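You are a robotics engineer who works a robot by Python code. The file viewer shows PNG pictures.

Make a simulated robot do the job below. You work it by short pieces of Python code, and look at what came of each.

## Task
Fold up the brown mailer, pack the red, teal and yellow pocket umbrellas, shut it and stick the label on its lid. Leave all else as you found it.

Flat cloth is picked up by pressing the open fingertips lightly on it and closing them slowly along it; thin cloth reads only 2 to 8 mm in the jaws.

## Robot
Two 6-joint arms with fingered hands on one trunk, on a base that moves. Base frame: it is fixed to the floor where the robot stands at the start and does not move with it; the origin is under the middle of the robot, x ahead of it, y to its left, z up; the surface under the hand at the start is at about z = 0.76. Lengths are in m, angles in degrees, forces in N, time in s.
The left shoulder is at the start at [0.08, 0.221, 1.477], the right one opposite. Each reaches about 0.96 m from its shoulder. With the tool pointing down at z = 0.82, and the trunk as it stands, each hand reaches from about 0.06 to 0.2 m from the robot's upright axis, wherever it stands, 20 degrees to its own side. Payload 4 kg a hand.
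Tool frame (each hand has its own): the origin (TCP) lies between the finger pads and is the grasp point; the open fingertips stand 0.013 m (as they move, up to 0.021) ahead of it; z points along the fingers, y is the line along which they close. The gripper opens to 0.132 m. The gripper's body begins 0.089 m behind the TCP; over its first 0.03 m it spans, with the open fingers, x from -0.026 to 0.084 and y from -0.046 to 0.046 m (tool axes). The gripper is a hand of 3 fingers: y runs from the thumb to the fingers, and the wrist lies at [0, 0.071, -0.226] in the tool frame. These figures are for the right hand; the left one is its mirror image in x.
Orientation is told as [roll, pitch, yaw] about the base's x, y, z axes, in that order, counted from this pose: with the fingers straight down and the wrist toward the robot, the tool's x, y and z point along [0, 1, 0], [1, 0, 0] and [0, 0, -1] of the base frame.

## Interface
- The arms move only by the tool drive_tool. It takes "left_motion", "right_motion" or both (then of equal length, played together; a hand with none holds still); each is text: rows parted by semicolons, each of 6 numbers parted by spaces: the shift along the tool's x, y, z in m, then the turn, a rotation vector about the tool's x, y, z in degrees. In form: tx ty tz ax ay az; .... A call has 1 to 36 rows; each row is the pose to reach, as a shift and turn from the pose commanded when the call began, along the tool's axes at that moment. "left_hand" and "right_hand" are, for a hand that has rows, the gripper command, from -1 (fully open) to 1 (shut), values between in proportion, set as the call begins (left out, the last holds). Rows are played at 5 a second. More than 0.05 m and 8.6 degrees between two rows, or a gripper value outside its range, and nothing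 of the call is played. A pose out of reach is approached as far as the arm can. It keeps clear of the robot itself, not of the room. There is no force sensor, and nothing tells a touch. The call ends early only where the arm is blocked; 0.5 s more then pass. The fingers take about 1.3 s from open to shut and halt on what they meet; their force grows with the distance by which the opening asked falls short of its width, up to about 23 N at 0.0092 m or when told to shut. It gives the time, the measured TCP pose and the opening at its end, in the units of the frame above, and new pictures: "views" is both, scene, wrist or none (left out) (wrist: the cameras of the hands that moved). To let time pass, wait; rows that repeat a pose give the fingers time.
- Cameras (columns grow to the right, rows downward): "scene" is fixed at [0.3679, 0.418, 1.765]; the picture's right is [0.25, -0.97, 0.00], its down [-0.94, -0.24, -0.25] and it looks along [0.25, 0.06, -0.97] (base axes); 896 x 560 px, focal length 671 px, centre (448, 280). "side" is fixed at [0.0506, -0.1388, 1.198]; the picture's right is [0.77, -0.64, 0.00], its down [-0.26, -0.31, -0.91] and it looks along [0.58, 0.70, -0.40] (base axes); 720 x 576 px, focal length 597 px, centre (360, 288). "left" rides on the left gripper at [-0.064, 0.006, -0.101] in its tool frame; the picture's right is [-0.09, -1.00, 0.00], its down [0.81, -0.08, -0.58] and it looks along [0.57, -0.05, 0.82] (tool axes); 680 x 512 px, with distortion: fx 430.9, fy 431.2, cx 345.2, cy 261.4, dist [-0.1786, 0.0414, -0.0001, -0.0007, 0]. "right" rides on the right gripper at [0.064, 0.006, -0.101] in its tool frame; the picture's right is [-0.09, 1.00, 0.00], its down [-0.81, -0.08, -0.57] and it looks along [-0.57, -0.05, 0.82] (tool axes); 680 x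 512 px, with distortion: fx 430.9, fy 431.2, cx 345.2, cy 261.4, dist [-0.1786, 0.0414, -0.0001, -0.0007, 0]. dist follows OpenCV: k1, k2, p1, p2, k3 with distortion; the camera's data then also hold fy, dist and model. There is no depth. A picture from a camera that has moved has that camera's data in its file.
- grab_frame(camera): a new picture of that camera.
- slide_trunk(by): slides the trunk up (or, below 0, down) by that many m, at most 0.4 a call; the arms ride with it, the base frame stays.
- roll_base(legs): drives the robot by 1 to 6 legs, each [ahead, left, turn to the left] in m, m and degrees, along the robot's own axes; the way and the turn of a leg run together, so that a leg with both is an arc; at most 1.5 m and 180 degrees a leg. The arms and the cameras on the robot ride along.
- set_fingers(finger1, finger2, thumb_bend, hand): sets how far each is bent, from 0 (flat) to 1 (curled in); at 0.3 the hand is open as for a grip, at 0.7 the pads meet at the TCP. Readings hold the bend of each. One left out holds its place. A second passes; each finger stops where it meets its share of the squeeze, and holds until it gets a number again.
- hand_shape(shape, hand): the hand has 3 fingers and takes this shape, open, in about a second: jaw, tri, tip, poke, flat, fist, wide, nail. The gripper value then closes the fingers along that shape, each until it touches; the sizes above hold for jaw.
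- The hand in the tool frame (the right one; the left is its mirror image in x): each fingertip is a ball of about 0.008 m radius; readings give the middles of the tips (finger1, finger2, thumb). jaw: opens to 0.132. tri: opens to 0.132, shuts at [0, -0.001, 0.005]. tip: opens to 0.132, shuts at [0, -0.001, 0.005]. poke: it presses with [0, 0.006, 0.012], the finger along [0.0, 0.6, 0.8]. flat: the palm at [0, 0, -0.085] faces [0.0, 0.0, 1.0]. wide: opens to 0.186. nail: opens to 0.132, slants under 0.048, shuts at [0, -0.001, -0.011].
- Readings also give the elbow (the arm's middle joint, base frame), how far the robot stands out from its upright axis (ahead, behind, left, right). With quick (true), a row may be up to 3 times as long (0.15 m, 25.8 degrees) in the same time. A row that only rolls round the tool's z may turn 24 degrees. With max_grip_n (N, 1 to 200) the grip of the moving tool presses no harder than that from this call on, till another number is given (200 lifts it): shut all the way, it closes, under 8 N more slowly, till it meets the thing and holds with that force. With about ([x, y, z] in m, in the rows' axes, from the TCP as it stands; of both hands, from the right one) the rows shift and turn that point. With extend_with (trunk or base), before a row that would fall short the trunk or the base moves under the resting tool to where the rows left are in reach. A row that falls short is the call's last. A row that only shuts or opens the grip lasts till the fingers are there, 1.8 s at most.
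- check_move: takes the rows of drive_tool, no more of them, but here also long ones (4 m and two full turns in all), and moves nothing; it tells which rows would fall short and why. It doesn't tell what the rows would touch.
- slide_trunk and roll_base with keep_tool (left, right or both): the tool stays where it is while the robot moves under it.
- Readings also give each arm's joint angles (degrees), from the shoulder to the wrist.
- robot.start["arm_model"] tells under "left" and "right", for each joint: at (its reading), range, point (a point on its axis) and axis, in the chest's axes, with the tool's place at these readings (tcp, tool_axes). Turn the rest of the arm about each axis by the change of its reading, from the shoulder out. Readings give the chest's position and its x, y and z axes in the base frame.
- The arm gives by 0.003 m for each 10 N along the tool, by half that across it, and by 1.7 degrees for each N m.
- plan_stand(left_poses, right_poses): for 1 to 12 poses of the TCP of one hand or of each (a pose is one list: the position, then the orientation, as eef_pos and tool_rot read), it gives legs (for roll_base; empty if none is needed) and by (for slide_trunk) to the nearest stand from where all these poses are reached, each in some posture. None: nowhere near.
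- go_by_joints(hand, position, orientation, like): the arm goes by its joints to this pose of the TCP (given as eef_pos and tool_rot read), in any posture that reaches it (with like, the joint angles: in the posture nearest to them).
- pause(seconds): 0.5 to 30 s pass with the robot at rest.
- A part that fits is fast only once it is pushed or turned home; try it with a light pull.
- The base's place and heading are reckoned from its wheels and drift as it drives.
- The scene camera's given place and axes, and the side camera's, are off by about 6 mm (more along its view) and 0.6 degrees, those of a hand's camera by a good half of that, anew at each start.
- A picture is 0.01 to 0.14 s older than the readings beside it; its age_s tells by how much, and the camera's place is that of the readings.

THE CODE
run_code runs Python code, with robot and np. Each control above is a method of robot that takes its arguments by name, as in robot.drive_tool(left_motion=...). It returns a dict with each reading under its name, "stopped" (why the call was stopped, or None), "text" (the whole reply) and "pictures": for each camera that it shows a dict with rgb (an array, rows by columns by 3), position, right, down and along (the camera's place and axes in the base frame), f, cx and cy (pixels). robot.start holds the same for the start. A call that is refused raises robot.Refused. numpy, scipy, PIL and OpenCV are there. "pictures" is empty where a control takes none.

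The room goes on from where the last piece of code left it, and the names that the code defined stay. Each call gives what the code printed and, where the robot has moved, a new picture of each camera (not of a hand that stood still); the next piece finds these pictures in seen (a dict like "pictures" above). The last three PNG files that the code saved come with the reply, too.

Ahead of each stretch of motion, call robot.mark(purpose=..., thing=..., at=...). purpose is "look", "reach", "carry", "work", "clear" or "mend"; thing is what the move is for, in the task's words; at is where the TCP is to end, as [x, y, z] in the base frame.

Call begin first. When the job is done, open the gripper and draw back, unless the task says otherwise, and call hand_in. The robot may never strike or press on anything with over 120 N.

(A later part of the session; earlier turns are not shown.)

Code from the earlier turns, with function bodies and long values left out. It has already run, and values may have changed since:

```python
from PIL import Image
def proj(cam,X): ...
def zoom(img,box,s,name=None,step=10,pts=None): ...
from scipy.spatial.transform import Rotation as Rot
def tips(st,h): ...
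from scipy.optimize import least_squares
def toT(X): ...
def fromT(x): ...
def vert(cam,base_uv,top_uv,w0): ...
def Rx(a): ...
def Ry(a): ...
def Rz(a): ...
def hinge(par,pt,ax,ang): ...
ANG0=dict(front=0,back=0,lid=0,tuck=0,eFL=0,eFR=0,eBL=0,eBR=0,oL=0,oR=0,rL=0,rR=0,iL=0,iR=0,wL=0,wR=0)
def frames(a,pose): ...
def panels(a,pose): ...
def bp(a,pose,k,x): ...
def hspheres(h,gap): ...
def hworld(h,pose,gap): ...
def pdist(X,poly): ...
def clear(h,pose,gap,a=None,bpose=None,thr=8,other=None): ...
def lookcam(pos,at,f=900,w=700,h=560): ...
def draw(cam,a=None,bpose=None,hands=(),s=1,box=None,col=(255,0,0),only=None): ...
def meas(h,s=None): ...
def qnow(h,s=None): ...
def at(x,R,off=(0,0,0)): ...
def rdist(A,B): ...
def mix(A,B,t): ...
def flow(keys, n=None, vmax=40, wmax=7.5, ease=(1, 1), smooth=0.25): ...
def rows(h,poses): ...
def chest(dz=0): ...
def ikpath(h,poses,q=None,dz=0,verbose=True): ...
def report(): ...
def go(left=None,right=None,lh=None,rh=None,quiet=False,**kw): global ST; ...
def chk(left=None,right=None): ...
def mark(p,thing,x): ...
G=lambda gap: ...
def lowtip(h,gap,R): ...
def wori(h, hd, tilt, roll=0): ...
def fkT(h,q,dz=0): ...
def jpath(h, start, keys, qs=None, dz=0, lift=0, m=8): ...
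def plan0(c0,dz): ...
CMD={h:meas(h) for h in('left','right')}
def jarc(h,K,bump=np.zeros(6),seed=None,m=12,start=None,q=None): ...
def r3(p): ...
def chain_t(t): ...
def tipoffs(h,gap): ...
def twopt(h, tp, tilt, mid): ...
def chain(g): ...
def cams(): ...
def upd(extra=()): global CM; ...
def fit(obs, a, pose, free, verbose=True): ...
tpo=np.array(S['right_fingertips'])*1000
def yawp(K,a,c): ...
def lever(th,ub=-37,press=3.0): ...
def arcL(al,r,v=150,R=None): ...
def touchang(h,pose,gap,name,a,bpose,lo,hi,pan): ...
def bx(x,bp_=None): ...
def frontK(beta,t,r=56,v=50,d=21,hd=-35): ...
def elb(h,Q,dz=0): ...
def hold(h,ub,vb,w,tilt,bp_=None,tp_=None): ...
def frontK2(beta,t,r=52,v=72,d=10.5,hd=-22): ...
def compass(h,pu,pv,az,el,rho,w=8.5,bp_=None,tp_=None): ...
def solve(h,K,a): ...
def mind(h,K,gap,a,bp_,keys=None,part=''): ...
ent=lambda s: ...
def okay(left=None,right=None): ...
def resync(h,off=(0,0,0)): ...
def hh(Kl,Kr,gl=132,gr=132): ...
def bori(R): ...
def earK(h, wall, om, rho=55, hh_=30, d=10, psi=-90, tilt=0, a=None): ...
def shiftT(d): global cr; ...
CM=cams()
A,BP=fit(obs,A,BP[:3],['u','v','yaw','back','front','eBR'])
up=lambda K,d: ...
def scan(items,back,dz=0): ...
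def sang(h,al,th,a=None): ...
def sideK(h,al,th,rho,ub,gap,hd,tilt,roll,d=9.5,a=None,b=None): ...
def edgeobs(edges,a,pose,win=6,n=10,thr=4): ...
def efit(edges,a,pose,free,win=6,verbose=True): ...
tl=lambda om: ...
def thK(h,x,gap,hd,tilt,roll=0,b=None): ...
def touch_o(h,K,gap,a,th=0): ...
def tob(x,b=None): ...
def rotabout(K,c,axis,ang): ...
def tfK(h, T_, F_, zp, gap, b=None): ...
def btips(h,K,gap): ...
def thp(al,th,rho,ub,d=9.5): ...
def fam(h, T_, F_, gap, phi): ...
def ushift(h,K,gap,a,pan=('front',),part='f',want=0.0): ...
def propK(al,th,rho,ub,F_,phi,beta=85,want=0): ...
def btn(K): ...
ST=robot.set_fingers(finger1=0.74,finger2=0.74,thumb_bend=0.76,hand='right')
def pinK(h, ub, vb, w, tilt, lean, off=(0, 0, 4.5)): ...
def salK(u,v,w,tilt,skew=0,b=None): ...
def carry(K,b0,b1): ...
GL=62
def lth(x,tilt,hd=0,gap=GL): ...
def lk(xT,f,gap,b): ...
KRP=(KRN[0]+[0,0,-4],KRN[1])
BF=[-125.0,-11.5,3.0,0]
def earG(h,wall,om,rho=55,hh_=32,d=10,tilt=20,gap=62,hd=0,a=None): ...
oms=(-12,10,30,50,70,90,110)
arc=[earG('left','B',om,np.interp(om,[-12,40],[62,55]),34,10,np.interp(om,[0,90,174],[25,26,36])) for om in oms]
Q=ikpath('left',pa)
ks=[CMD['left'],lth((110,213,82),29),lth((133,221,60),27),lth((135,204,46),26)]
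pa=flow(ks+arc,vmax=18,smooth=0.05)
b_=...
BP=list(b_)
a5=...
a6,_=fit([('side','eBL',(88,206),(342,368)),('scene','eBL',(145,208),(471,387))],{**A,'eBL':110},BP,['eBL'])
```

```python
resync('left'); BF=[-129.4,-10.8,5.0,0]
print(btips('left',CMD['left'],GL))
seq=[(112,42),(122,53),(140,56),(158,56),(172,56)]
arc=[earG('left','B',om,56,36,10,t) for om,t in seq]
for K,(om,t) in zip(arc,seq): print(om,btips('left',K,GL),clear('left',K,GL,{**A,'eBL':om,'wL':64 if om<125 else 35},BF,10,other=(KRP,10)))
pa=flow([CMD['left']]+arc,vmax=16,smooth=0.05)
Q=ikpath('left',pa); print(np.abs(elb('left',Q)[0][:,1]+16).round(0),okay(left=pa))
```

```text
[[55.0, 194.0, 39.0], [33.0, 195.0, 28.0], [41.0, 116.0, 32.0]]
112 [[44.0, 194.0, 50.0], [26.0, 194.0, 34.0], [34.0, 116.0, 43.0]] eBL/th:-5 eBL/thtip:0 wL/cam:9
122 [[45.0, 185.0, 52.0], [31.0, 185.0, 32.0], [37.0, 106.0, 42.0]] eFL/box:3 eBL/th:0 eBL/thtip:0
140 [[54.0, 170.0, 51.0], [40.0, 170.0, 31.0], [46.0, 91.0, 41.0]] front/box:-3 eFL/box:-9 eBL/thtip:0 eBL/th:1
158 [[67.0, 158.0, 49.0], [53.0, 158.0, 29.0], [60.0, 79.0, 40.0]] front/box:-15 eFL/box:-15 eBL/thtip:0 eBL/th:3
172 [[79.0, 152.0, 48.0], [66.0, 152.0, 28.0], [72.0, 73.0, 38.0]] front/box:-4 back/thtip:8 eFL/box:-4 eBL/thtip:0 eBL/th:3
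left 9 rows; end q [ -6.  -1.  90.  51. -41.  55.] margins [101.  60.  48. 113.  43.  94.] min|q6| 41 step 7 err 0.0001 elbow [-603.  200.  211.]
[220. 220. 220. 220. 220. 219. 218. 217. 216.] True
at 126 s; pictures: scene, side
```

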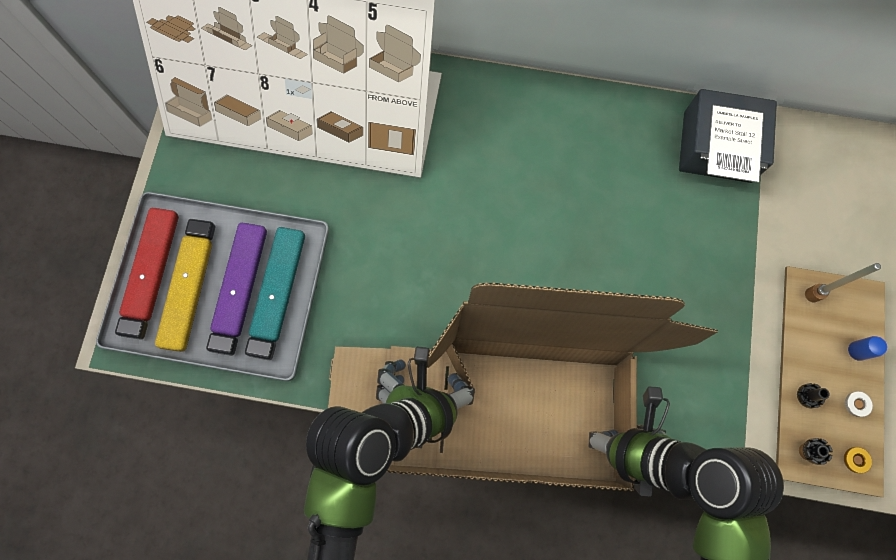

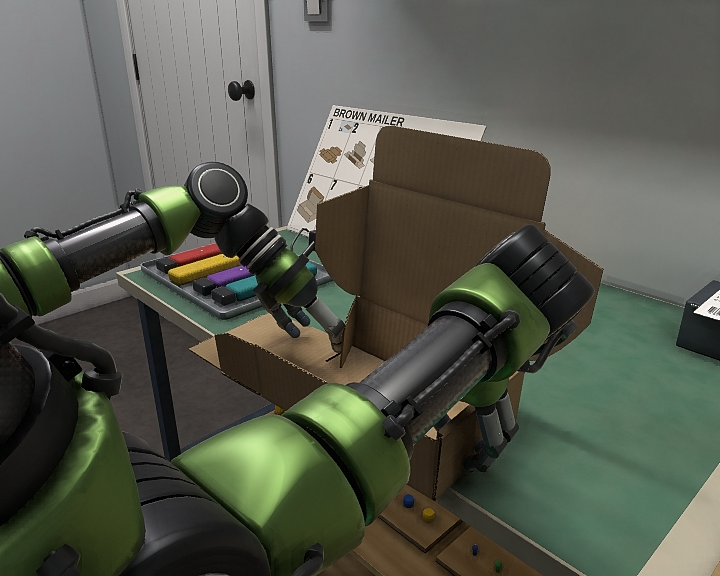

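```python
for t in (42,46,49):
    print(t)
    for om in (115,125,140,158,172):
        K=earG('left','B',om,56,44,10,t); print('  ',om,btips('left',K,GL)[2],clear('left',K,GL,{**A,'eBL':om,'wL':64 if om<120 else 35},BF,14,other=(KRP,10)))
```

```text
42
   115 [36.0, 113.0, 51.0] eBL/th:-4 eBL/thtip:0 wL/cam:7
   125 [39.0, 104.0, 50.0] eBL/th:-1 eBL/thtip:0
   140 [47.0, 91.0, 49.0] eBL/thtip:0 eBL/th:1
   158 [61.0, 79.0, 47.0] eBL/thtip:0 eBL/th:2
   172 [73.0, 73.0, 46.0] back/thtip:8 back/th:11 eBL/thtip:0 eBL/th:3
46
   115 [36.0, 113.0, 51.0] eBL/th:-3 eBL/thtip:0
   125 [39.0, 104.0, 50.0] eBL/th:0 eBL/thtip:0
   140 [47.0, 91.0, 49.0] eBL/thtip:0 eBL/th:1
   158 [61.0, 79.0, 47.0] eBL/thtip:0 eBL/th:2
   172 [73.0, 73.0, 46.0] back/thtip:8 back/th:11 eBL/thtip:0 eBL/th:3
49
   115 [36.0, 113.0, 51.0] eBL/th:-3 eBL/thtip:0
   125 [39.0, 104.0, 50.0] eBL/th:0 eBL/thtip:0
   140 [47.0, 91.0, 49.0] front/box:12 eFL/box:12 eBL/thtip:0 eBL/th:1
   158 [61.0, 79.0, 47.0] front/box:10 eFL/box:11 eBL/thtip:0 eBL/th:2
   172 [73.0, 73.0, 46.0] back/thtip:8 back/th:11 eBL/thtip:0 eBL/th:3
at 126 s; pictures: none, as the robot has not moved
```

```python
arc=[earG('left','B',om,56,42,10,t) for om,t in ((113,40),(124,45),(140,45),(158,45),(173,45))]
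pa=flow([CMD['left']]+arc,vmax=15,smooth=0.05)
mark('work','back-left ear of the mailer',pa[-1][0])
if okay(left=pa): go(left=pa)
```

```text
left tcp [-69.1 106.5  46.8] off [-0.4 -0.8  0.1] rot off 0.4 gap 61.2 q [ -5.   3.  93.  41. -53.  71.] tips [[-59.6, 145.8, 51.9], [-76.7, 143.5, 34.5], [-62.5, 67.0, 43.7]]
right tcp [-137.7 -142.3   25.6] off [3.7 2.1 3.6] rot off 0.7 gap 8.3 q [ -4.  12.  88.  38. -89.  86.] tips [[-124.3, -146.9, 24.7], [-147.4, -148.4, 18.4], [-138.8, -127.3, 22.2]]
t 127.8 stopped None chest z 1.3472
at 128 s; pictures: scene, left, side
```

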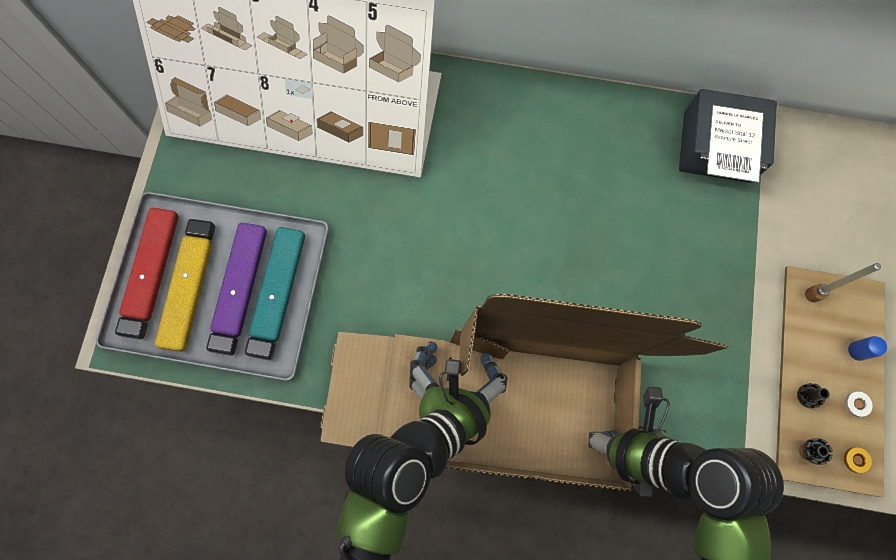

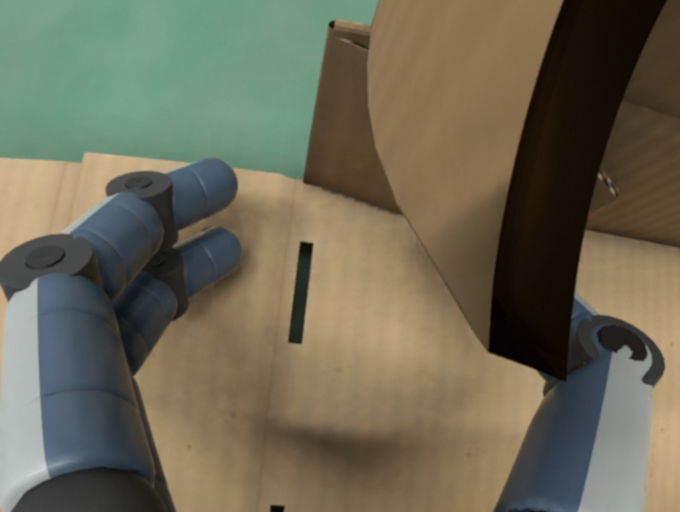

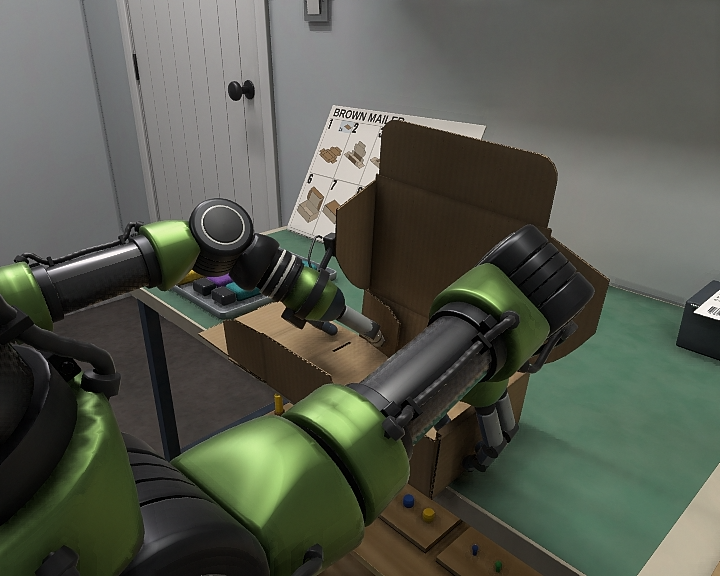

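```python
upd()
_frames0=frames
def frames(a,pose):
    F=_frames0(a,list(pose[:4]))
    if len(pose)>4 and pose[4]:
        p=Rz(pose[2])@[0,-131.5,-1.8]+[pose[0],pose[1],0]; R=Rot.from_rotvec(Rz(pose[2])@[1,0,0]*np.radians(pose[4])).as_matrix()
        F={k:(R@v[0],R@(v[1]-p)+p) for k,v in F.items()}
    return F
def fit(obs,a,pose,free,verbose=True):
    pn=['u','v','yaw','tilt','roll']; pose=list(pose)+[0]*(5-len(pose)); a={**ANG0,**a}
    def un(x):
        a2=dict(a);p2=list(pose)
        for n,val in zip(free,x):
            if n in pn: p2[pn.index(n)]=float(val)
            else: a2[n]=float(val)
        return a2,p2
    def r(x):
        a2,p2=un(x); F=frames(a2,p2)
        return np.concatenate([proj(CM[c],F[k][0]@np.array([xy[0],xy[1],0.])+F[k][1])-uv for c,k,xy,uv in obs])
    s=least_squares(r,[pose[pn.index(n)] if n in pn else a[n] for n in free])
    if verbose: print({k:round(float(x),1) for k,x in zip(free,s.x)},'res',np.linalg.norm(s.fun.reshape(-1,2),axis=1).round(1))
    return un(s.x)
obs=[('scene','iL',(79,293),(338,332)),('scene','iL',(-79,293),(321,441)),('scene','oL',(86,210),(395,335)),('scene','oR',(86,-210),(641,357)),('scene','wR',(298.5,-189.7),(727,347)),('scene','wL',(298.5,189.7),(467,366)),
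('side','iL',(-79,293),(198,334)),('side','wL',(298.5,189.7),(337,208)),('side','wL',(236,189.7),(336,258)),('side','wR',(298.5,-189.7),(609,281)),('side','oR',(-86,-130.5),(432,499)),('side','eFL',(-145,208),(224,321)),
('left','oL',(86,210),(84,152)),('left','base',(62,125),(307,242)),('left','base',(28,125),(296,343)),('left','back',(163.5,128),(332,22))]
a5,b5=fit(obs,{**A,'wL':90},BP,['u','v','yaw','roll','wL','lid','back'])
a6,_=fit([('scene','eBL',(145,208),(507,351)),('side','eBL',(145,208),(400,322))],{**a5,'eBL':160},b5,['eBL'])
Image.fromarray(draw(CM['scene'],a6,b5,[('left',meas('left'),62)],s=2.6,box=(310,270,750,520))).save('a.png')
Image.fromarray(draw(CM['side'],a6,b5,s=2.5,box=(180,110,620,510))).save('b.png')
```

```text
{'u': -122.9, 'v': -9.0, 'yaw': 2.8, 'roll': 4.3, 'wL': 89.2, 'lid': 5.7, 'back': 85.7} res [3.1 1.9 3.  1.4 2.9 3.2 3.3 1.7 1.5 3.3 1.3 2.7 1.4 3.4 1.4 0.1]
{'eBL': 166.2} res [2.6 2.3]
at 128 s; pictures: a.png, b.png
```

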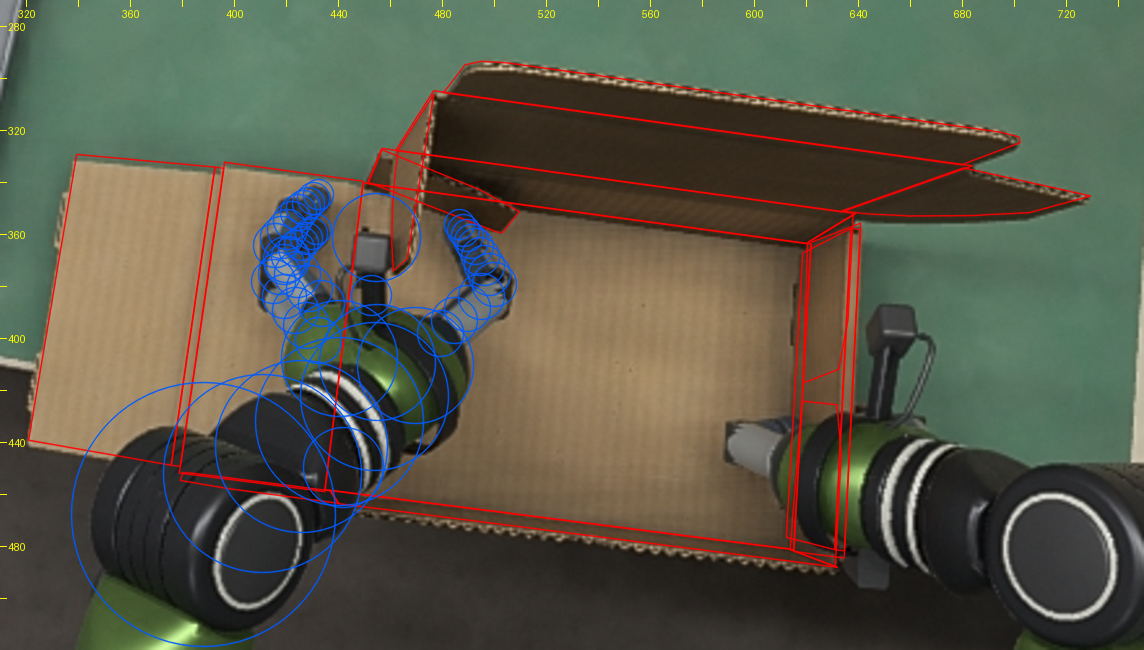

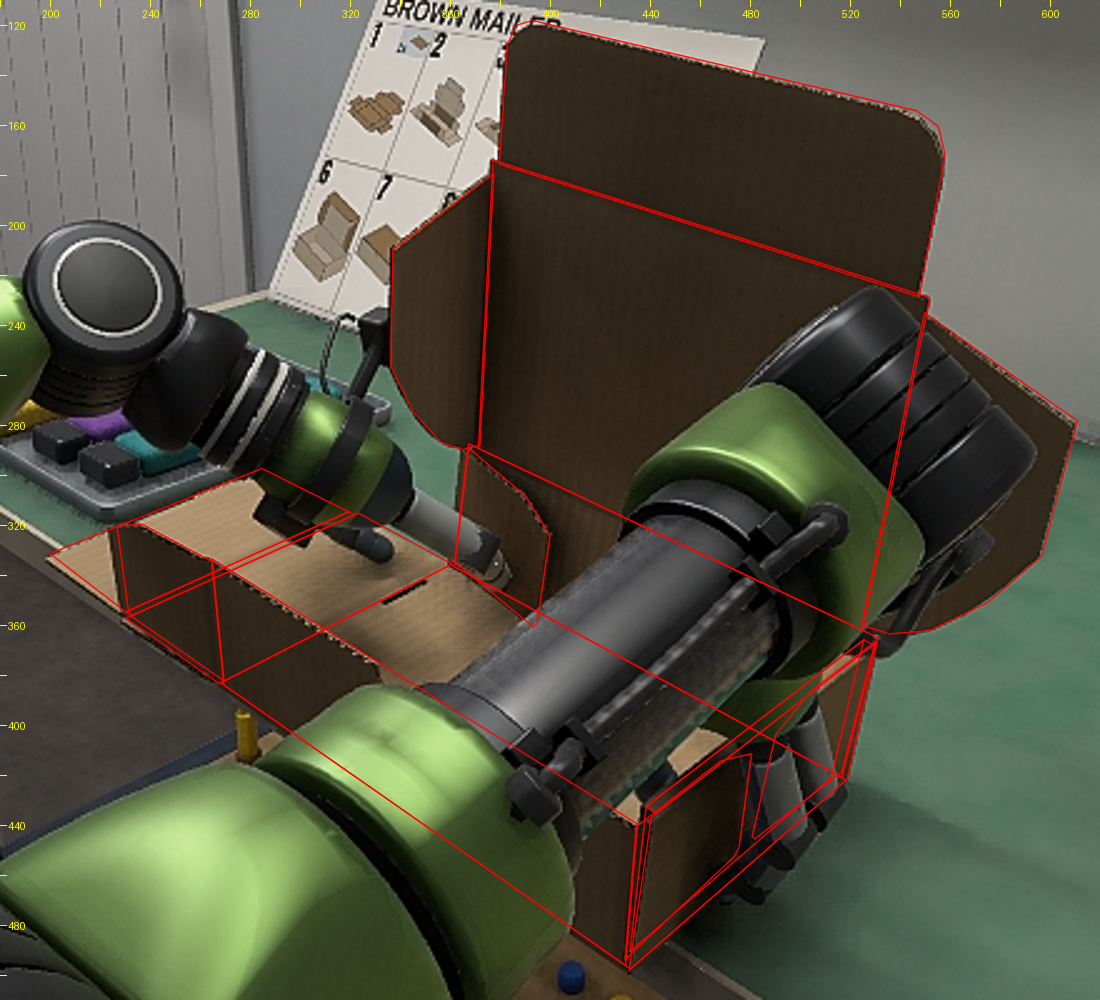

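```python
BF=[-123.5,-10.0,2.5,0]; A.update(eBL=86,wL=45,lid=1,back=83)
print(btips('left',CMD['left'],GL))
ks=[CMD['left'],lth((47,98,46),45),lth((28,140,50),44),lth((18,153,95),40),lth((30,148,148),36),lth((68,163,153),32),lth((113,176,151),30)]
pa=flow(ks,vmax=26,smooth=0.06)
for K in pa: print(btips('left',K,GL)[2],clear('left',K,GL,A,BF,9))
Q=ikpath('left',pa); print(np.abs(elb('left',Q)[0][:,1]+16).round(0))
KFpre=earG('left','F',0,55,70,30,20)
pb=flow([pa[-1],lth((60,190,150),30),lth((-90,188,125),24),KFpre],vmax=36,smooth=0.1)
for K in pb: print(btips('left',K,GL)[2],clear('left',K,GL,{**A,'wL':14},BF,9))
Q=ikpath('left',pa+pb); print(np.abs(elb('left',Q)[0][:,1]+16).round(0)[len(pa):])
oms=(0,30,60,90,120,150,174)
arc=[earG('left','F',om,55,32,10,np.interp(om,[0,90,174],[18,10,0])) for om in oms]
Q=ikpath('left',arc); E=np.abs(elb('left',Q)[0][:,1]+16).round(0)
for K,om,q,e in zip(arc,oms,Q,E): print(om,btips('left',K,GL)[2],q.round(0),e,clear('left',K,GL,{**A,'wL':14,'eFL':om},BF,7))
```

```text
[[70.0, 155.0, 52.0], [53.0, 154.0, 35.0], [65.0, 76.0, 44.0]]
[58.0, 84.0, 45.0] 
[46.0, 100.0, 46.0] 
[36.0, 123.0, 48.0] eBL/thtip:-1 eBL/th:1
[26.0, 142.0, 57.0] eBL/th:-10 eBL/thtip:1
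[21.0, 149.0, 81.0] eBL/th:9 eBL/thtip:9
[20.0, 152.0, 105.0] 
[26.0, 150.0, 130.0] 
[38.0, 151.0, 149.0] 
[61.0, 160.0, 152.0] wL/thtip:-9 wL/th:-6
[85.0, 168.0, 152.0] wL/th:-9
[103.0, 173.0, 151.0] wL/th:-9
[113.0, 176.0, 151.0] wL/th:1
left 12 rows; end q [  9.  22.  91.  43. -88.  81.] margins [ 98.  65.  38. 117.  27.  89.] min|q6| 55 step 6 err 0.0000 elbow [-464.  229.  252.]
[216. 219. 221. 222. 223. 224. 226. 229. 234. 239. 242. 245.]
[100.0, 179.0, 151.0] wL/th:-11 wL/thtip:3
[76.0, 186.0, 150.0] wL/thtip:-1 wL/th:2
[45.0, 190.0, 147.0] 
[13.0, 189.0, 142.0] 
[-19.0, 189.0, 137.0] 
[-51.0, 189.0, 131.0] 
[-83.0, 188.0, 125.0] 
[-103.0, 186.0, 101.0] 
[-114.0, 184.0, 80.0] 
[-120.0, 182.0, 68.0] 
left 22 rows; end q [ 14. -10. 118.  43. -96.  82.] margins [ 93.  56.  25. 117.  16.  87.] min|q6| 55 step 6 err 0.0000 elbow [-662.  198.  210.]
[245. 244. 242. 238. 233. 228. 222. 218. 215. 214.]
left 7 rows; end q [ -3.   8.  95.  40. -96. 104.] margins [ 94.  60.  38. 122.  19.  68.] min|q6| 92 step 6 err 0.0000 elbow [-544.  197.  221.]
0 [-97.0, 183.0, 31.0] [ 13.  -6. 109.  42. -92.  80.] 219.0 eFL/thtip:0 eFL/th:1
30 [-69.0, 180.0, 33.0] [ 12.  -0. 104.  42. -94.  83.] 226.0 eFL/th:-4 eFL/thtip:0
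60 [-45.0, 164.0, 35.0] [  9.   5.  99.  41. -94.  87.] 229.0 eFL/th:-12 eFL/thtip:1
90 [-33.0, 138.0, 36.0] [  5.   8.  95.  40. -94.  91.] 226.0 eFL/th:-10 eFL/thtip:1
120 [-35.0, 109.0, 36.0] [  1.  10.  93.  40. -94.  96.] 220.0 eFL/th:-11 eFL/thtip:1
150 [-51.0, 85.0, 35.0] [ -2.  10.  94.  40. -95. 101.] 215.0 eFL/th:-8 eFL/thtip:1
174 [-72.0, 74.0, 33.0] [ -3.   8.  95.  40. -96. 104.] 213.0 front/th:6 front/thtip:6 eFL/th:-1 eFL/thtip:1
at 128 s; pictures: none, as the robot has not moved
```

```python
if okay(left=pa+pb):
    mark('mend','left wing of the lid',pa[-1][0]); go(left=pa,quiet=True)
    if not ST['stopped']:
        mark('reach','front-left ear of the mailer',pb[-1][0]); go(left=pb)
```

```text
left tcp [-253.4  206.6   71.7] off [1.2 0.3 0.3] rot off 0.3 gap 60.7 q [ 14. -10. 119.  43. -96.  82.] tips [[-241.4, 245.5, 71.2], [-264.3, 243.7, 62.6], [-250.0, 166.7, 68.1]]
right tcp [-137.5 -142.3   24.7] off [3.9 2.2 2.7] rot off 0.5 gap 8.1 q [ -4.  12.  88.  38. -90.  86.] tips [[-124.6, -144.9, 23.1], [-147.9, -149.0, 17.8], [-138.0, -125.7, 20.8]]
t 133.2 stopped None chest z 1.3466
at 133 s; pictures: scene, left, side
```

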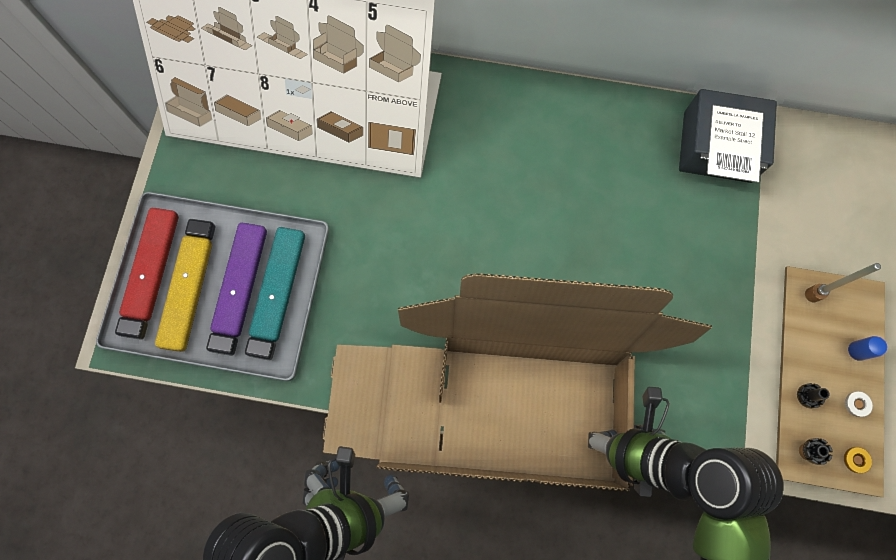

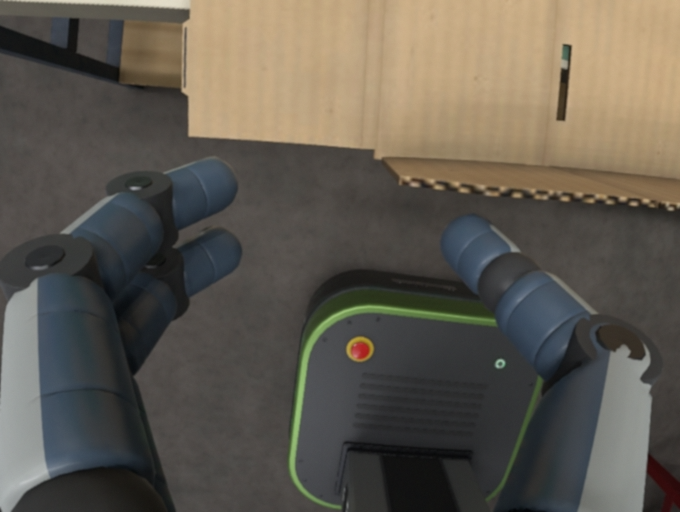

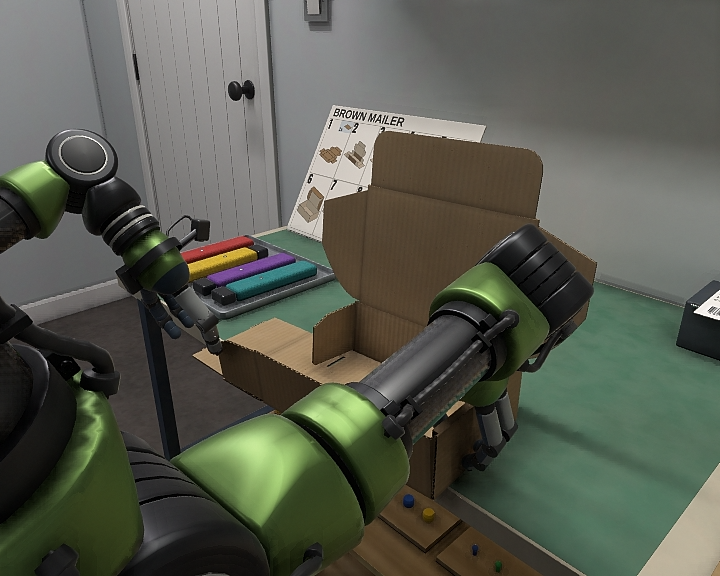

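```python
upd()
a_,b_=efit([('scene','iL',(79,293),(-79,293)),('scene','iL',(79,293),(81.5,240)),('scene','base',(85,-60),(85,80)),('scene','oR',(70,-211),(0,-211))],A,[-132,-10,5],['u','v','yaw'],win=8); BP=list(b_)
a3,b3=fit([('left','oL',(-86,210),(375,158)),('left','iL',(-79,293),(189,136)),('left','base',(-28,125),(568,44)),('left','base',(-62,125),(562,120))],A,BP,['u','v'])
a4,_=fit([('left','eFL',(-145,208),(400,183))],A,b3,['front'])
a5,_=fit([('scene','wL',(298.5,189.7),(399,309)),('side','wL',(298.5,189.7),(324,198)),('side','wL',(236,189.7),(323,247)),('scene','wR',(298.5,-189.7),(712,327)),('side','lid',(328,120),(370,185))],A,BP,['wL','lid'])
a6,_=fit([('side','eBL',(88,206),(313,363)),('scene','eBL',(88,206),(441,403))],A,BP,['eBL'])
A.update(wL=a5['wL'],lid=a5['lid'],eBL=a6['eBL'],front=a4['front']); BF=list(b3[:4])
Image.fromarray(draw(CM['scene'],A,BP,s=2.6,box=(310,260,750,520))).save('a.png')
Image.fromarray(draw(CM['side'],A,BP,s=4,box=(180,170,420,420))).save('b.png')
P_=panels(A,[0,0,0]); print(P_['wL'].round(0))
```

```text
{'u': -131.6, 'v': -9.0, 'yaw': 4.7} n 40 rms 0.74
{'u': -124.6, 'v': -8.7} res [1.3 0.5 1.2 1.2]
{'front': 83.0} res [1.7]
{'wL': 11.4, 'lid': 0.9} res [0.9 1.2 4.5 2.1 0.4]
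{'eBL': 87.6} res [0.7 1.2]
[[ 95. 120.  80.]
 [ 92. 133.  83.]
 [ 90. 150.  94.]
 [ 88. 172. 120.]
 [ 88. 188. 151.]
 [ 95. 188. 214.]
 [112. 120. 236.]]
at 133 s; pictures: a.png, b.png
```

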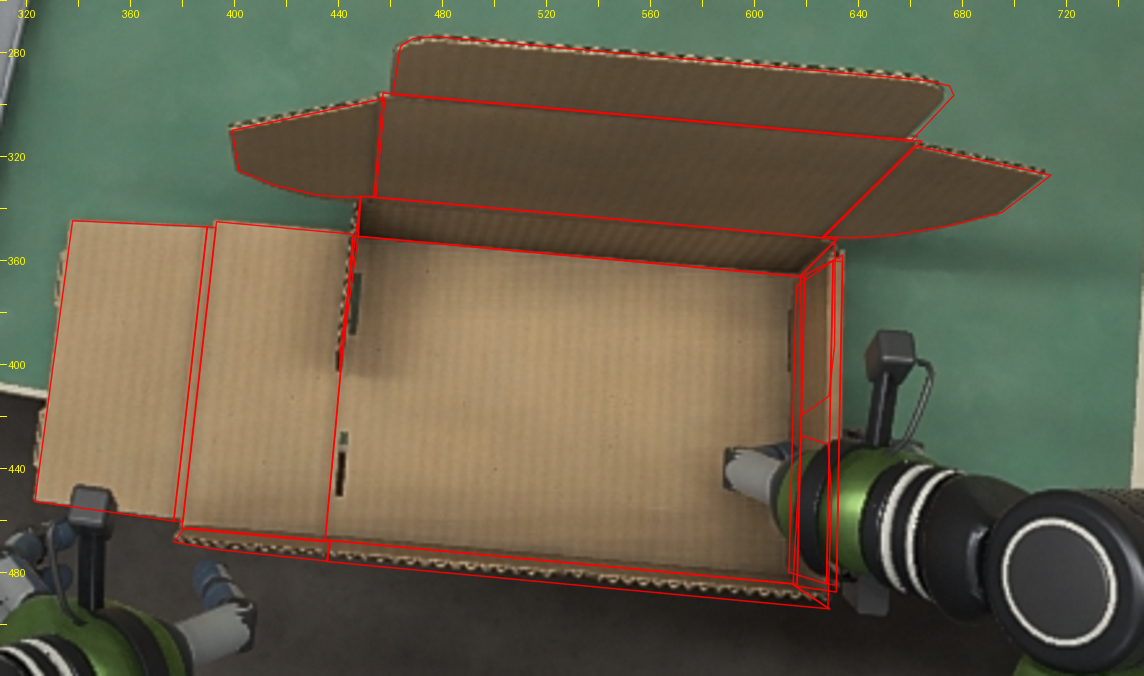

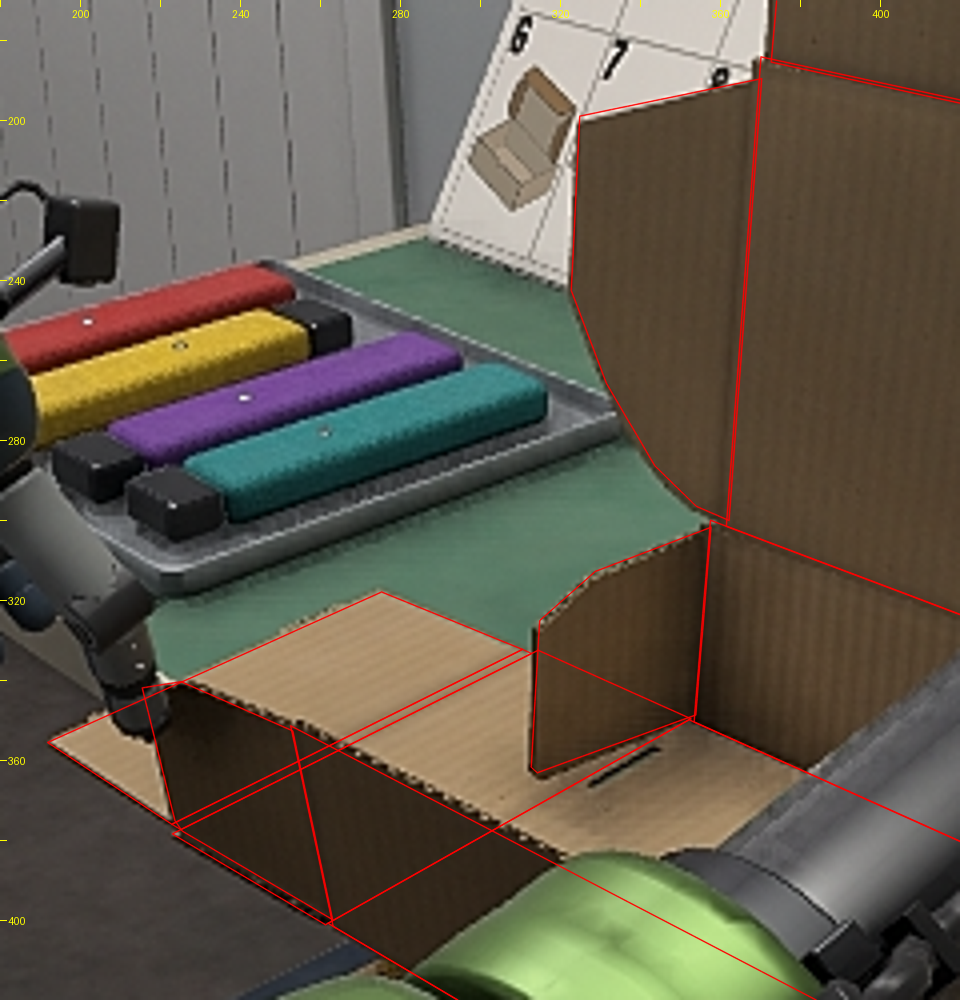

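```python
BF=[-125.5,-8.7,4.9,0]; A['front']=85
oms=(0,20,40,60,80,100,120,140,160,176)
arc=[earG('left','F',om,56,32,np.interp(om,[0,40,80,140,176],[12,13,16,14,10]),np.interp(om,[0,90,174],[18,10,0])) for om in oms]
pa=flow([CMD['left'],earG('left','F',0,56,38,20,19)]+arc,vmax=18,smooth=0.05)
for K in pa[::2]: print(btips('left',K,GL)[2],clear('left',K,GL,{**A,'eFL':180},BF,6))
mark('work','front-left ear of the mailer',pa[-1][0])
if okay(left=pa): go(left=pa)
```

```text
[-110.0, 185.0, 60.0] 
[-102.0, 184.0, 32.0] 
[-67.0, 180.0, 34.0] 
[-40.0, 159.0, 36.0] 
[-31.0, 126.0, 37.0] 
[-42.0, 93.0, 36.0] 
[-67.0, 75.0, 34.0] 
left tcp [-209.4   95.6   37.5] off [-0.6 -0.6  0.3] rot off 0.6 gap 61.1 q [ -5.   6.  98.  39. -95. 107.] tips [[-199.9, 134.9, 32.6], [-224.3, 132.1, 32.3], [-205.7, 55.8, 33.3]]
right tcp [-137.9 -142.9   24.6] off [3.5 1.5 2.6] rot off 0.7 gap 9.2 q [ -4.  12.  88.  38. -89.  86.] tips [[-124.9, -147.6, 23.3], [-148.5, -147.9, 17.5], [-138.3, -126.3, 20.7]]
t 136.6 stopped None chest z 1.3464
at 137 s; pictures: scene, left, side
```

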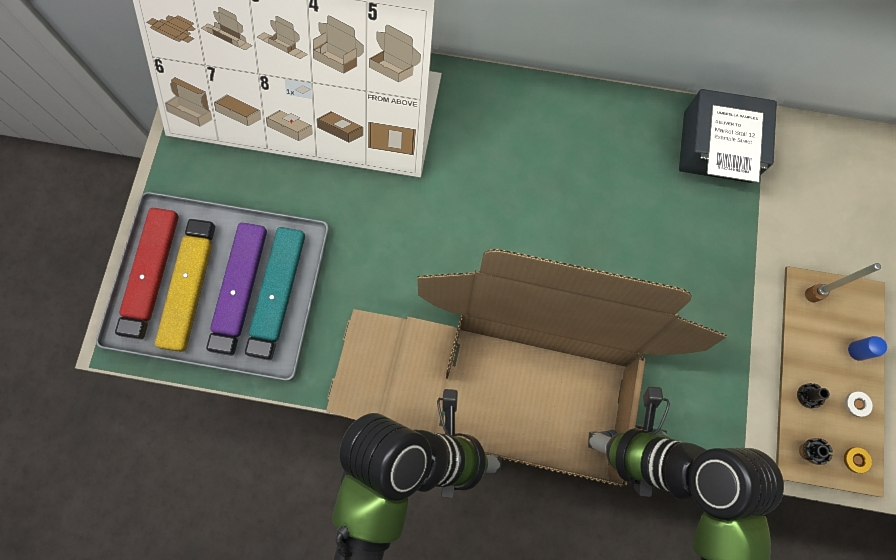

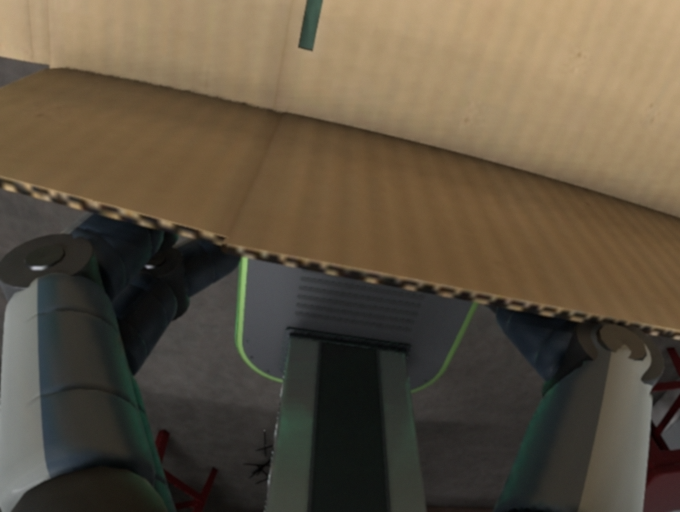

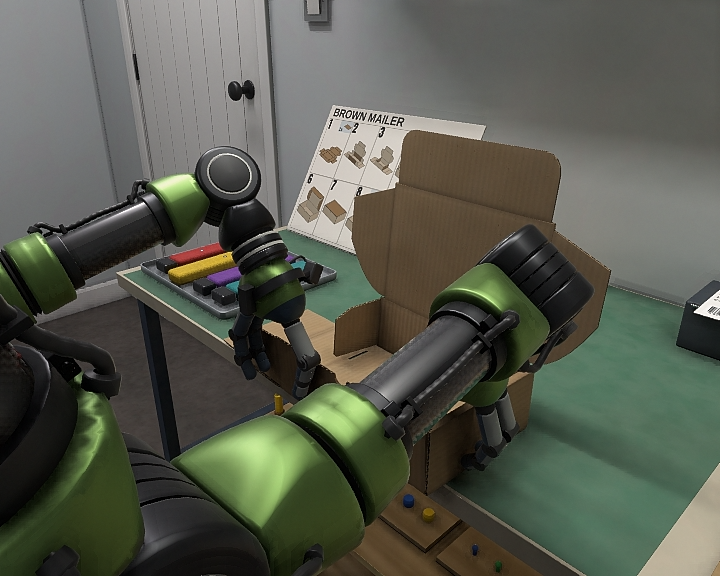

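```python
upd()
a_,b_=fit([('scene','iL',(79,293),(353,310)),('scene','iL',(-79,293),(327,413)),('scene','oL',(86,210),(407,317)),('scene','oR',(86,-210),(646,361)),('scene','oR',(-86,-210),(626,485))],A,BP,['u','v','yaw'])
a_,b_=efit([('scene','iL',(79,293),(-79,293)),('scene','iL',(79,293),(81.5,240)),('scene','base',(85,-60),(85,80)),('scene','oR',(70,-211),(0,-211))],A,b_[:4],['u','v','yaw'],win=4); BP=list(b_)
a3,b3=fit([('left','oL',(-86,210),(50,68)),('left','base',(-62,125),(306,49)),('left','base',(-85,128),(280,113))],A,BP,['u','v'])
a4,_=fit([('left','eFL',(-161,127.5),(228,241))],A,b3,['front']); a4,_=fit([('left','eFL',(-88,205),(66,68))],a4,b3,['eFL'])
BL_=list(b3[:4]); BF=[BP[0]+2.5,BP[1]-1,BP[2],0]
print([tob(x,BL_).round(0) for x in toT(tips(ST,'left'))],[tob(x).round(0) for x in toT(tips(ST,'right'))])
def holdD(ub,vb,w,tilt,turn,b=None):
    b=b or BF; K=hold('right',ub,vb,w,tilt,b); return yawp(K,turn,bx([ub,vb,w],b))
for turn,tilt in((-25,10),(-35,5),(-35,12)):
    K=holdD(15,-42,7.5,tilt,turn); q=ikpath('right',[K],verbose=False)
    print(turn,tilt,[tob(K[0]+K[1]@o).round(0).tolist() for o in tpo],q.round(0),np.abs(elb('right',q)[0][:,1]+16).round(0),clear('right',K,132,sang('left',90,100),BF,14))
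```

```text
{'u': -113.9, 'v': -12.4, 'yaw': -2.9} res [1.1 0.5 1.2 2.1 1.2]
{'u': -114.0, 'v': -11.8, 'yaw': -3.2} n 40 rms 0.52
{'u': -108.4, 'v': -10.7} res [5.4 4.9 2.3]
{'front': 87.8} res [1.1]
{'eFL': 1.6} res [8.5]
[array([-100.,  140.,   33.]), array([-124.,  136.,   32.]), array([-101.,   61.,   33.])] [array([  -6., -135.,   23.]), array([ -29., -137.,   17.]), array([ -20., -115.,   21.])]
-25 10 [[6.0, -118.0, 11.0], [-17.0, -110.0, 8.0], [47.0, 26.0, 8.0]] [[-16.  19.  76.  27. -65. 120.]] [180.] base/thtip:-2 base/f2tip:-2 base/f1tip:2 base/th:2 base/f2:3 base/f1:7 lid/cam:11 eFR/f1tip:5 eFR/f1:5 eFR/f2tip:8 eFR/f2:9 eBR/f1tip:0 eBR/f1:1 oR/f1tip:3 oR/f1:4 oR/f2tip:11 oR/f2:12 iR/f1tip:-2 iR/f1:-1 iR/f2tip:6 iR/f2:7 table/thtip:0 table/f2tip:1 table/f1tip:5 table/th:5 table/f2:5 table/f1:10
-35 5 [[-7.0, -116.0, 9.0], [-28.0, -103.0, 8.0], [58.0, 19.0, 8.0]] [[-16.  21.  74.  25. -63. 132.]] [179.] base/thtip:-2 base/f2tip:-2 base/f1tip:0 base/th:2 base/f2:3 base/f1:5 lid/cam:7 eFR/f1tip:2 eFR/f1:3 eBR/f1:8 eBR/f1tip:9 oR/f1tip:5 oR/f1:6 iR/f1tip:0 iR/f1:1 iR/f2tip:12 iR/f2:13 table/thtip:0 table/f2tip:1 table/f1tip:3 table/th:5 table/f2:5 table/f1:8
-35 12 [[-7.0, -115.0, 12.0], [-28.0, -103.0, 8.0], [58.0, 19.0, 8.0]] [[-19.  18.  78.  18. -59. 133.]] [176.] base/thtip:-2 base/f2tip:-2 base/th:2 base/f2:3 base/f1tip:3 base/f1:8 eFR/f1tip:3 eFR/f1:4 eBR/f1tip:9 eBR/f1:9 oR/f1tip:6 oR/f1:7 iR/f1tip:1 iR/f1:2 iR/f2tip:12 iR/f2:13 table/thtip:0 table/f2tip:1 table/th:5 table/f2:5 table/f1tip:6 table/f1:10
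at 137 s; pictures: none, as the robot has not moved
```

```python
for vbox in (-12,-35):
  b=[-133,vbox,5,0]
  for turn in (-25,0,20,35):
    for tilt in (10,22,34):
        vb=-112+76*np.cos(np.radians(turn))+6*(turn<0)
        K=holdD(22,vb,7.5,tilt,turn,b); q=ikpath('right',[K],verbose=False); BFs=BF; BF=b
        print(vbox,turn,tilt,[tob(K[0]+K[1]@o,b).round(0).tolist() for o in tpo[1:]],q[0].round(0),np.abs(elb('right',q)[0][:,1]+16).round(0),[x for x in clear('right',K,132,sang('left',90,100),b,8).split() if not x.startswith(('base','table','e','oR'))]); BF=BFs
```

```text
-12 -25 10 [[-10.0, -105.0, 8.0], [54.0, 31.0, 8.0]] [-17.  19.  76.  30. -69. 113.] [180.] ['lid/cam:4', 'iR/f1tip:3', 'iR/f1:3']
-12 -25 22 [[-10.0, -105.0, 8.0], [54.0, 31.0, 7.0]] [-20.  13.  83.  24. -59. 111.] [183.] ['iR/f1tip:3', 'iR/f1:4']
-12 -25 34 [[-10.0, -105.0, 8.0], [54.0, 31.0, 7.0]] [-24.   8.  86.  16. -48. 110.] [188.] ['front/box:7', 'iR/f1tip:4', 'iR/f1:6']
-12 0 10 [[22.0, -111.0, 8.0], [22.0, 39.0, 8.0]] [-14.  23.  70.  39. -83.  88.] [181.] ['lid/cam:-1', 'iR/f2tip:5', 'iR/f2:6', 'iR/f1tip:7', 'iR/f1:8']
-12 0 22 [[22.0, -111.0, 8.0], [22.0, 39.0, 7.0]] [-15.  16.  79.  38. -74.  83.] [189.] ['iR/f2tip:5', 'iR/f2:6', 'iR/f1tip:7', 'iR/f1:8']
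-12 0 34 [[22.0, -111.0, 8.0], [22.0, 39.0, 7.0]] [-16.   9.  85.  39. -64.  75.] [198.] ['front/box:6', 'iR/f2tip:5', 'iR/f2:6', 'iR/f1tip:7', 'iR/f1:8']
-12 20 10 [[48.0, -111.0, 8.0], [-4.0, 30.0, 8.0]] [-13.  28.  63.  40. -94.  70.] [180.] ['back/f1tip:7', 'lid/cam:3', 'iR/f2:5', 'iR/f2tip:5']
-12 20 22 [[48.0, -111.0, 8.0], [-4.0, 30.0, 7.0]] [-12.  20.  73.  43. -88.  63.] [193.] ['iR/f2:4', 'iR/f2tip:5']
-12 20 34 [[48.0, -111.0, 8.0], [-4.0, 30.0, 7.0]] [-10.  13.  80.  47. -80.  54.] [203.] ['iR/f2:3', 'iR/f2tip:5']
-12 35 10 [[65.0, -111.0, 8.0], [-21.0, 12.0, 8.0]] [ -12.   32.   56.   38. -102.   56.] [179.] ['back/f1tip:-7', 'back/f1:-5', 'iR/f2:4', 'iR/f2tip:5']
-12 35 22 [[65.0, -111.0, 8.0], [-21.0, 12.0, 7.0]] [ -9.  24.  67.  42. -98.  49.] [195.] ['back/f1tip:-5', 'back/f1:-3', 'iR/f2:1', 'iR/f2tip:5']
-12 35 34 [[65.0, -111.0, 8.0], [-21.0, 12.0, 7.0]] [ -7.  18.  73.  48. -93.  40.] [208.] ['back/f1tip:-2', 'back/f1:1', 'rR/f2:4', 'rR/box:4', 'iR/f2:-4', 'iR/box:4', 'iR/f2tip:5']
-35 -25 10 [[-10.0, -105.0, 8.0], [54.0, 31.0, 8.0]] [-14.  18.  77.  31. -70. 111.] [188.] ['lid/cam:4', 'iR/f1tip:3', 'iR/f1:3']
-35 -25 22 [[-10.0, -105.0, 8.0], [54.0, 31.0, 7.0]] [-17.  12.  84.  25. -61. 108.] [190.] ['iR/f1tip:3', 'iR/f1:4']
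-35 -25 34 [[-10.0, -105.0, 8.0], [54.0, 31.0, 7.0]] [-21.   7.  88.  19. -49. 106.] [195.] ['front/box:7', 'iR/f1tip:4', 'iR/f1:6']
-35 0 10 [[22.0, -111.0, 8.0], [22.0, 39.0, 8.0]] [-12.  23.  71.  39. -84.  87.] [189.] ['lid/cam:-1', 'iR/f2tip:5', 'iR/f2:6', 'iR/f1tip:7', 'iR/f1:8']
-35 0 22 [[22.0, -111.0, 8.0], [22.0, 39.0, 7.0]] [-12.  15.  81.  39. -76.  81.] [197.] ['iR/f2tip:5', 'iR/f2:6', 'iR/f1tip:7', 'iR/f1:8']
-35 0 34 [[22.0, -111.0, 8.0], [22.0, 39.0, 7.0]] [-13.   8.  86.  40. -66.  72.] [204.] ['front/box:6', 'iR/f2tip:5', 'iR/f2:6', 'iR/f1tip:7', 'iR/f1:8']
-35 20 10 [[48.0, -111.0, 8.0], [-4.0, 30.0, 8.0]] [-10.  27.  64.  40. -96.  69.] [189.] ['back/f1tip:7', 'lid/cam:3', 'iR/f2:5', 'iR/f2tip:5']
-35 20 22 [[48.0, -111.0, 8.0], [-4.0, 30.0, 7.0]] [ -9.  19.  74.  43. -90.  62.] [200.] ['iR/f2:4', 'iR/f2tip:5']
-35 20 34 [[48.0, -111.0, 8.0], [-4.0, 30.0, 7.0]] [ -7.  12.  81.  47. -83.  52.] [209.] ['iR/f2:3', 'iR/f2tip:5']
-35 35 10 [[65.0, -111.0, 8.0], [-21.0, 12.0, 8.0]] [ -10.   31.   58.   37. -104.   55.] [189.] ['back/f1tip:-7', 'back/f1:-5', 'iR/f2:4', 'iR/f2tip:5']
-35 35 22 [[65.0, -111.0, 8.0], [-21.0, 12.0, 7.0]] [  -7.   23.   68.   42. -100.   48.] [204.] ['back/f1tip:-5', 'back/f1:-3', 'iR/f2:1', 'iR/f2tip:5']
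-35 35 34 [[65.0, -111.0, 8.0], [-21.0, 12.0, 7.0]] [ -4.  17.  73.  48. -95.  38.] [215.] ['back/f1tip:-2', 'back/f1:1', 'rR/f2:4', 'rR/box:4', 'iR/f2:-4', 'iR/box:4', 'iR/f2tip:5']
at 137 s; pictures: none, as the robot has not moved
```

```python
BN=[-132,-28,5,0]
def hD(w,dv=0,b=None): return holdD(20,-37+dv,w,26,22,b)
R0_=CMD['right']
Kr1=(R0_[0]+[0,3,45],R0_[1]); Kr2=(R0_[0]+[0,22,88],mix(R0_,hD(100),.35)[1])
pr=flow([R0_,(R0_[0]+[0,0,8],R0_[1]),Kr1,Kr2,hD(108,0),hD(60,5),hD(14,1)],vmax=26,smooth=0.08)
for i,K in enumerate(pr):
    g=min(132,10+22*(i+1)); print(btips('right',K,g),g,clear('right',K,g,A,BF,6))
BFs=BF; BF=[BN[0]+3,BN[1]+1,5,0]; KLw=earG('left','F',0,56,38,34,19); BF=BFs
pl=flow([CMD['left'],(CMD['left'][0]+[-40,20,3],CMD['left'][1]),KLw],vmax=22)
Q=ikpath('right',pr); print(np.abs(elb('right',Q)[0][:,1]+16).round(0)); Q=ikpath('left',pl); print(np.abs(elb('left',Q)[0][:,1]+16).round(0))
print(okay(left=pl,right=pr))
```

```text
[[-6.0, -155.0, 31.0], [-29.0, -159.0, 26.0], [-25.0, -109.0, 27.0]] 32 
[[-4.0, -164.0, 49.0], [-28.0, -168.0, 44.0], [-27.0, -97.0, 45.0]] 54 
[[-2.0, -171.0, 73.0], [-25.0, -175.0, 67.0], [-30.0, -82.0, 68.0]] 76 
[[2.0, -171.0, 95.0], [-21.0, -176.0, 89.0], [-35.0, -62.0, 90.0]] 98 
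[[13.0, -165.0, 111.0], [-9.0, -172.0, 104.0], [-36.0, -37.0, 105.0]] 120 
[[30.0, -149.0, 114.0], [9.0, -156.0, 105.0], [-29.0, -12.0, 106.0]] 132 
[[46.0, -127.0, 116.0], [26.0, -135.0, 106.0], [-20.0, 7.0, 107.0]] 132 
[[62.0, -104.0, 118.0], [43.0, -114.0, 107.0], [-11.0, 25.0, 108.0]] 132 
[[68.0, -94.0, 100.0], [49.0, -104.0, 89.0], [-8.0, 34.0, 90.0]] 132 
[[68.0, -92.0, 76.0], [49.0, -102.0, 66.0], [-8.0, 36.0, 66.0]] 132 
[[68.0, -93.0, 52.0], [49.0, -103.0, 42.0], [-8.0, 35.0, 42.0]] 132 
[[68.0, -94.0, 35.0], [49.0, -104.0, 24.0], [-8.0, 34.0, 24.0]] 132 
[[68.0, -95.0, 25.0], [49.0, -105.0, 14.0], [-8.0, 33.0, 14.0]] 132 base/thtip:4 base/f2tip:5
right 13 rows; end q [-12.  18.  76.  43. -82.  66.] margins [ 95.  79.  48. 121.  16.  81.] min|q6| 82 step 4 err 0.0001 elbow [-494. -210.  239.]
[216. 215. 214. 213. 210. 205. 200. 195. 193. 192. 193. 194. 194.]
left 7 rows; end q [ 10. -14. 117.  41. -88.  83.] margins [ 97.  52.  30. 123.  18.  66.] min|q6| 88 step 7 err 0.0000 elbow [-688.  195.  212.]
[213. 215. 218. 219. 218. 214. 211.]
True
at 137 s; pictures: scene, side
```

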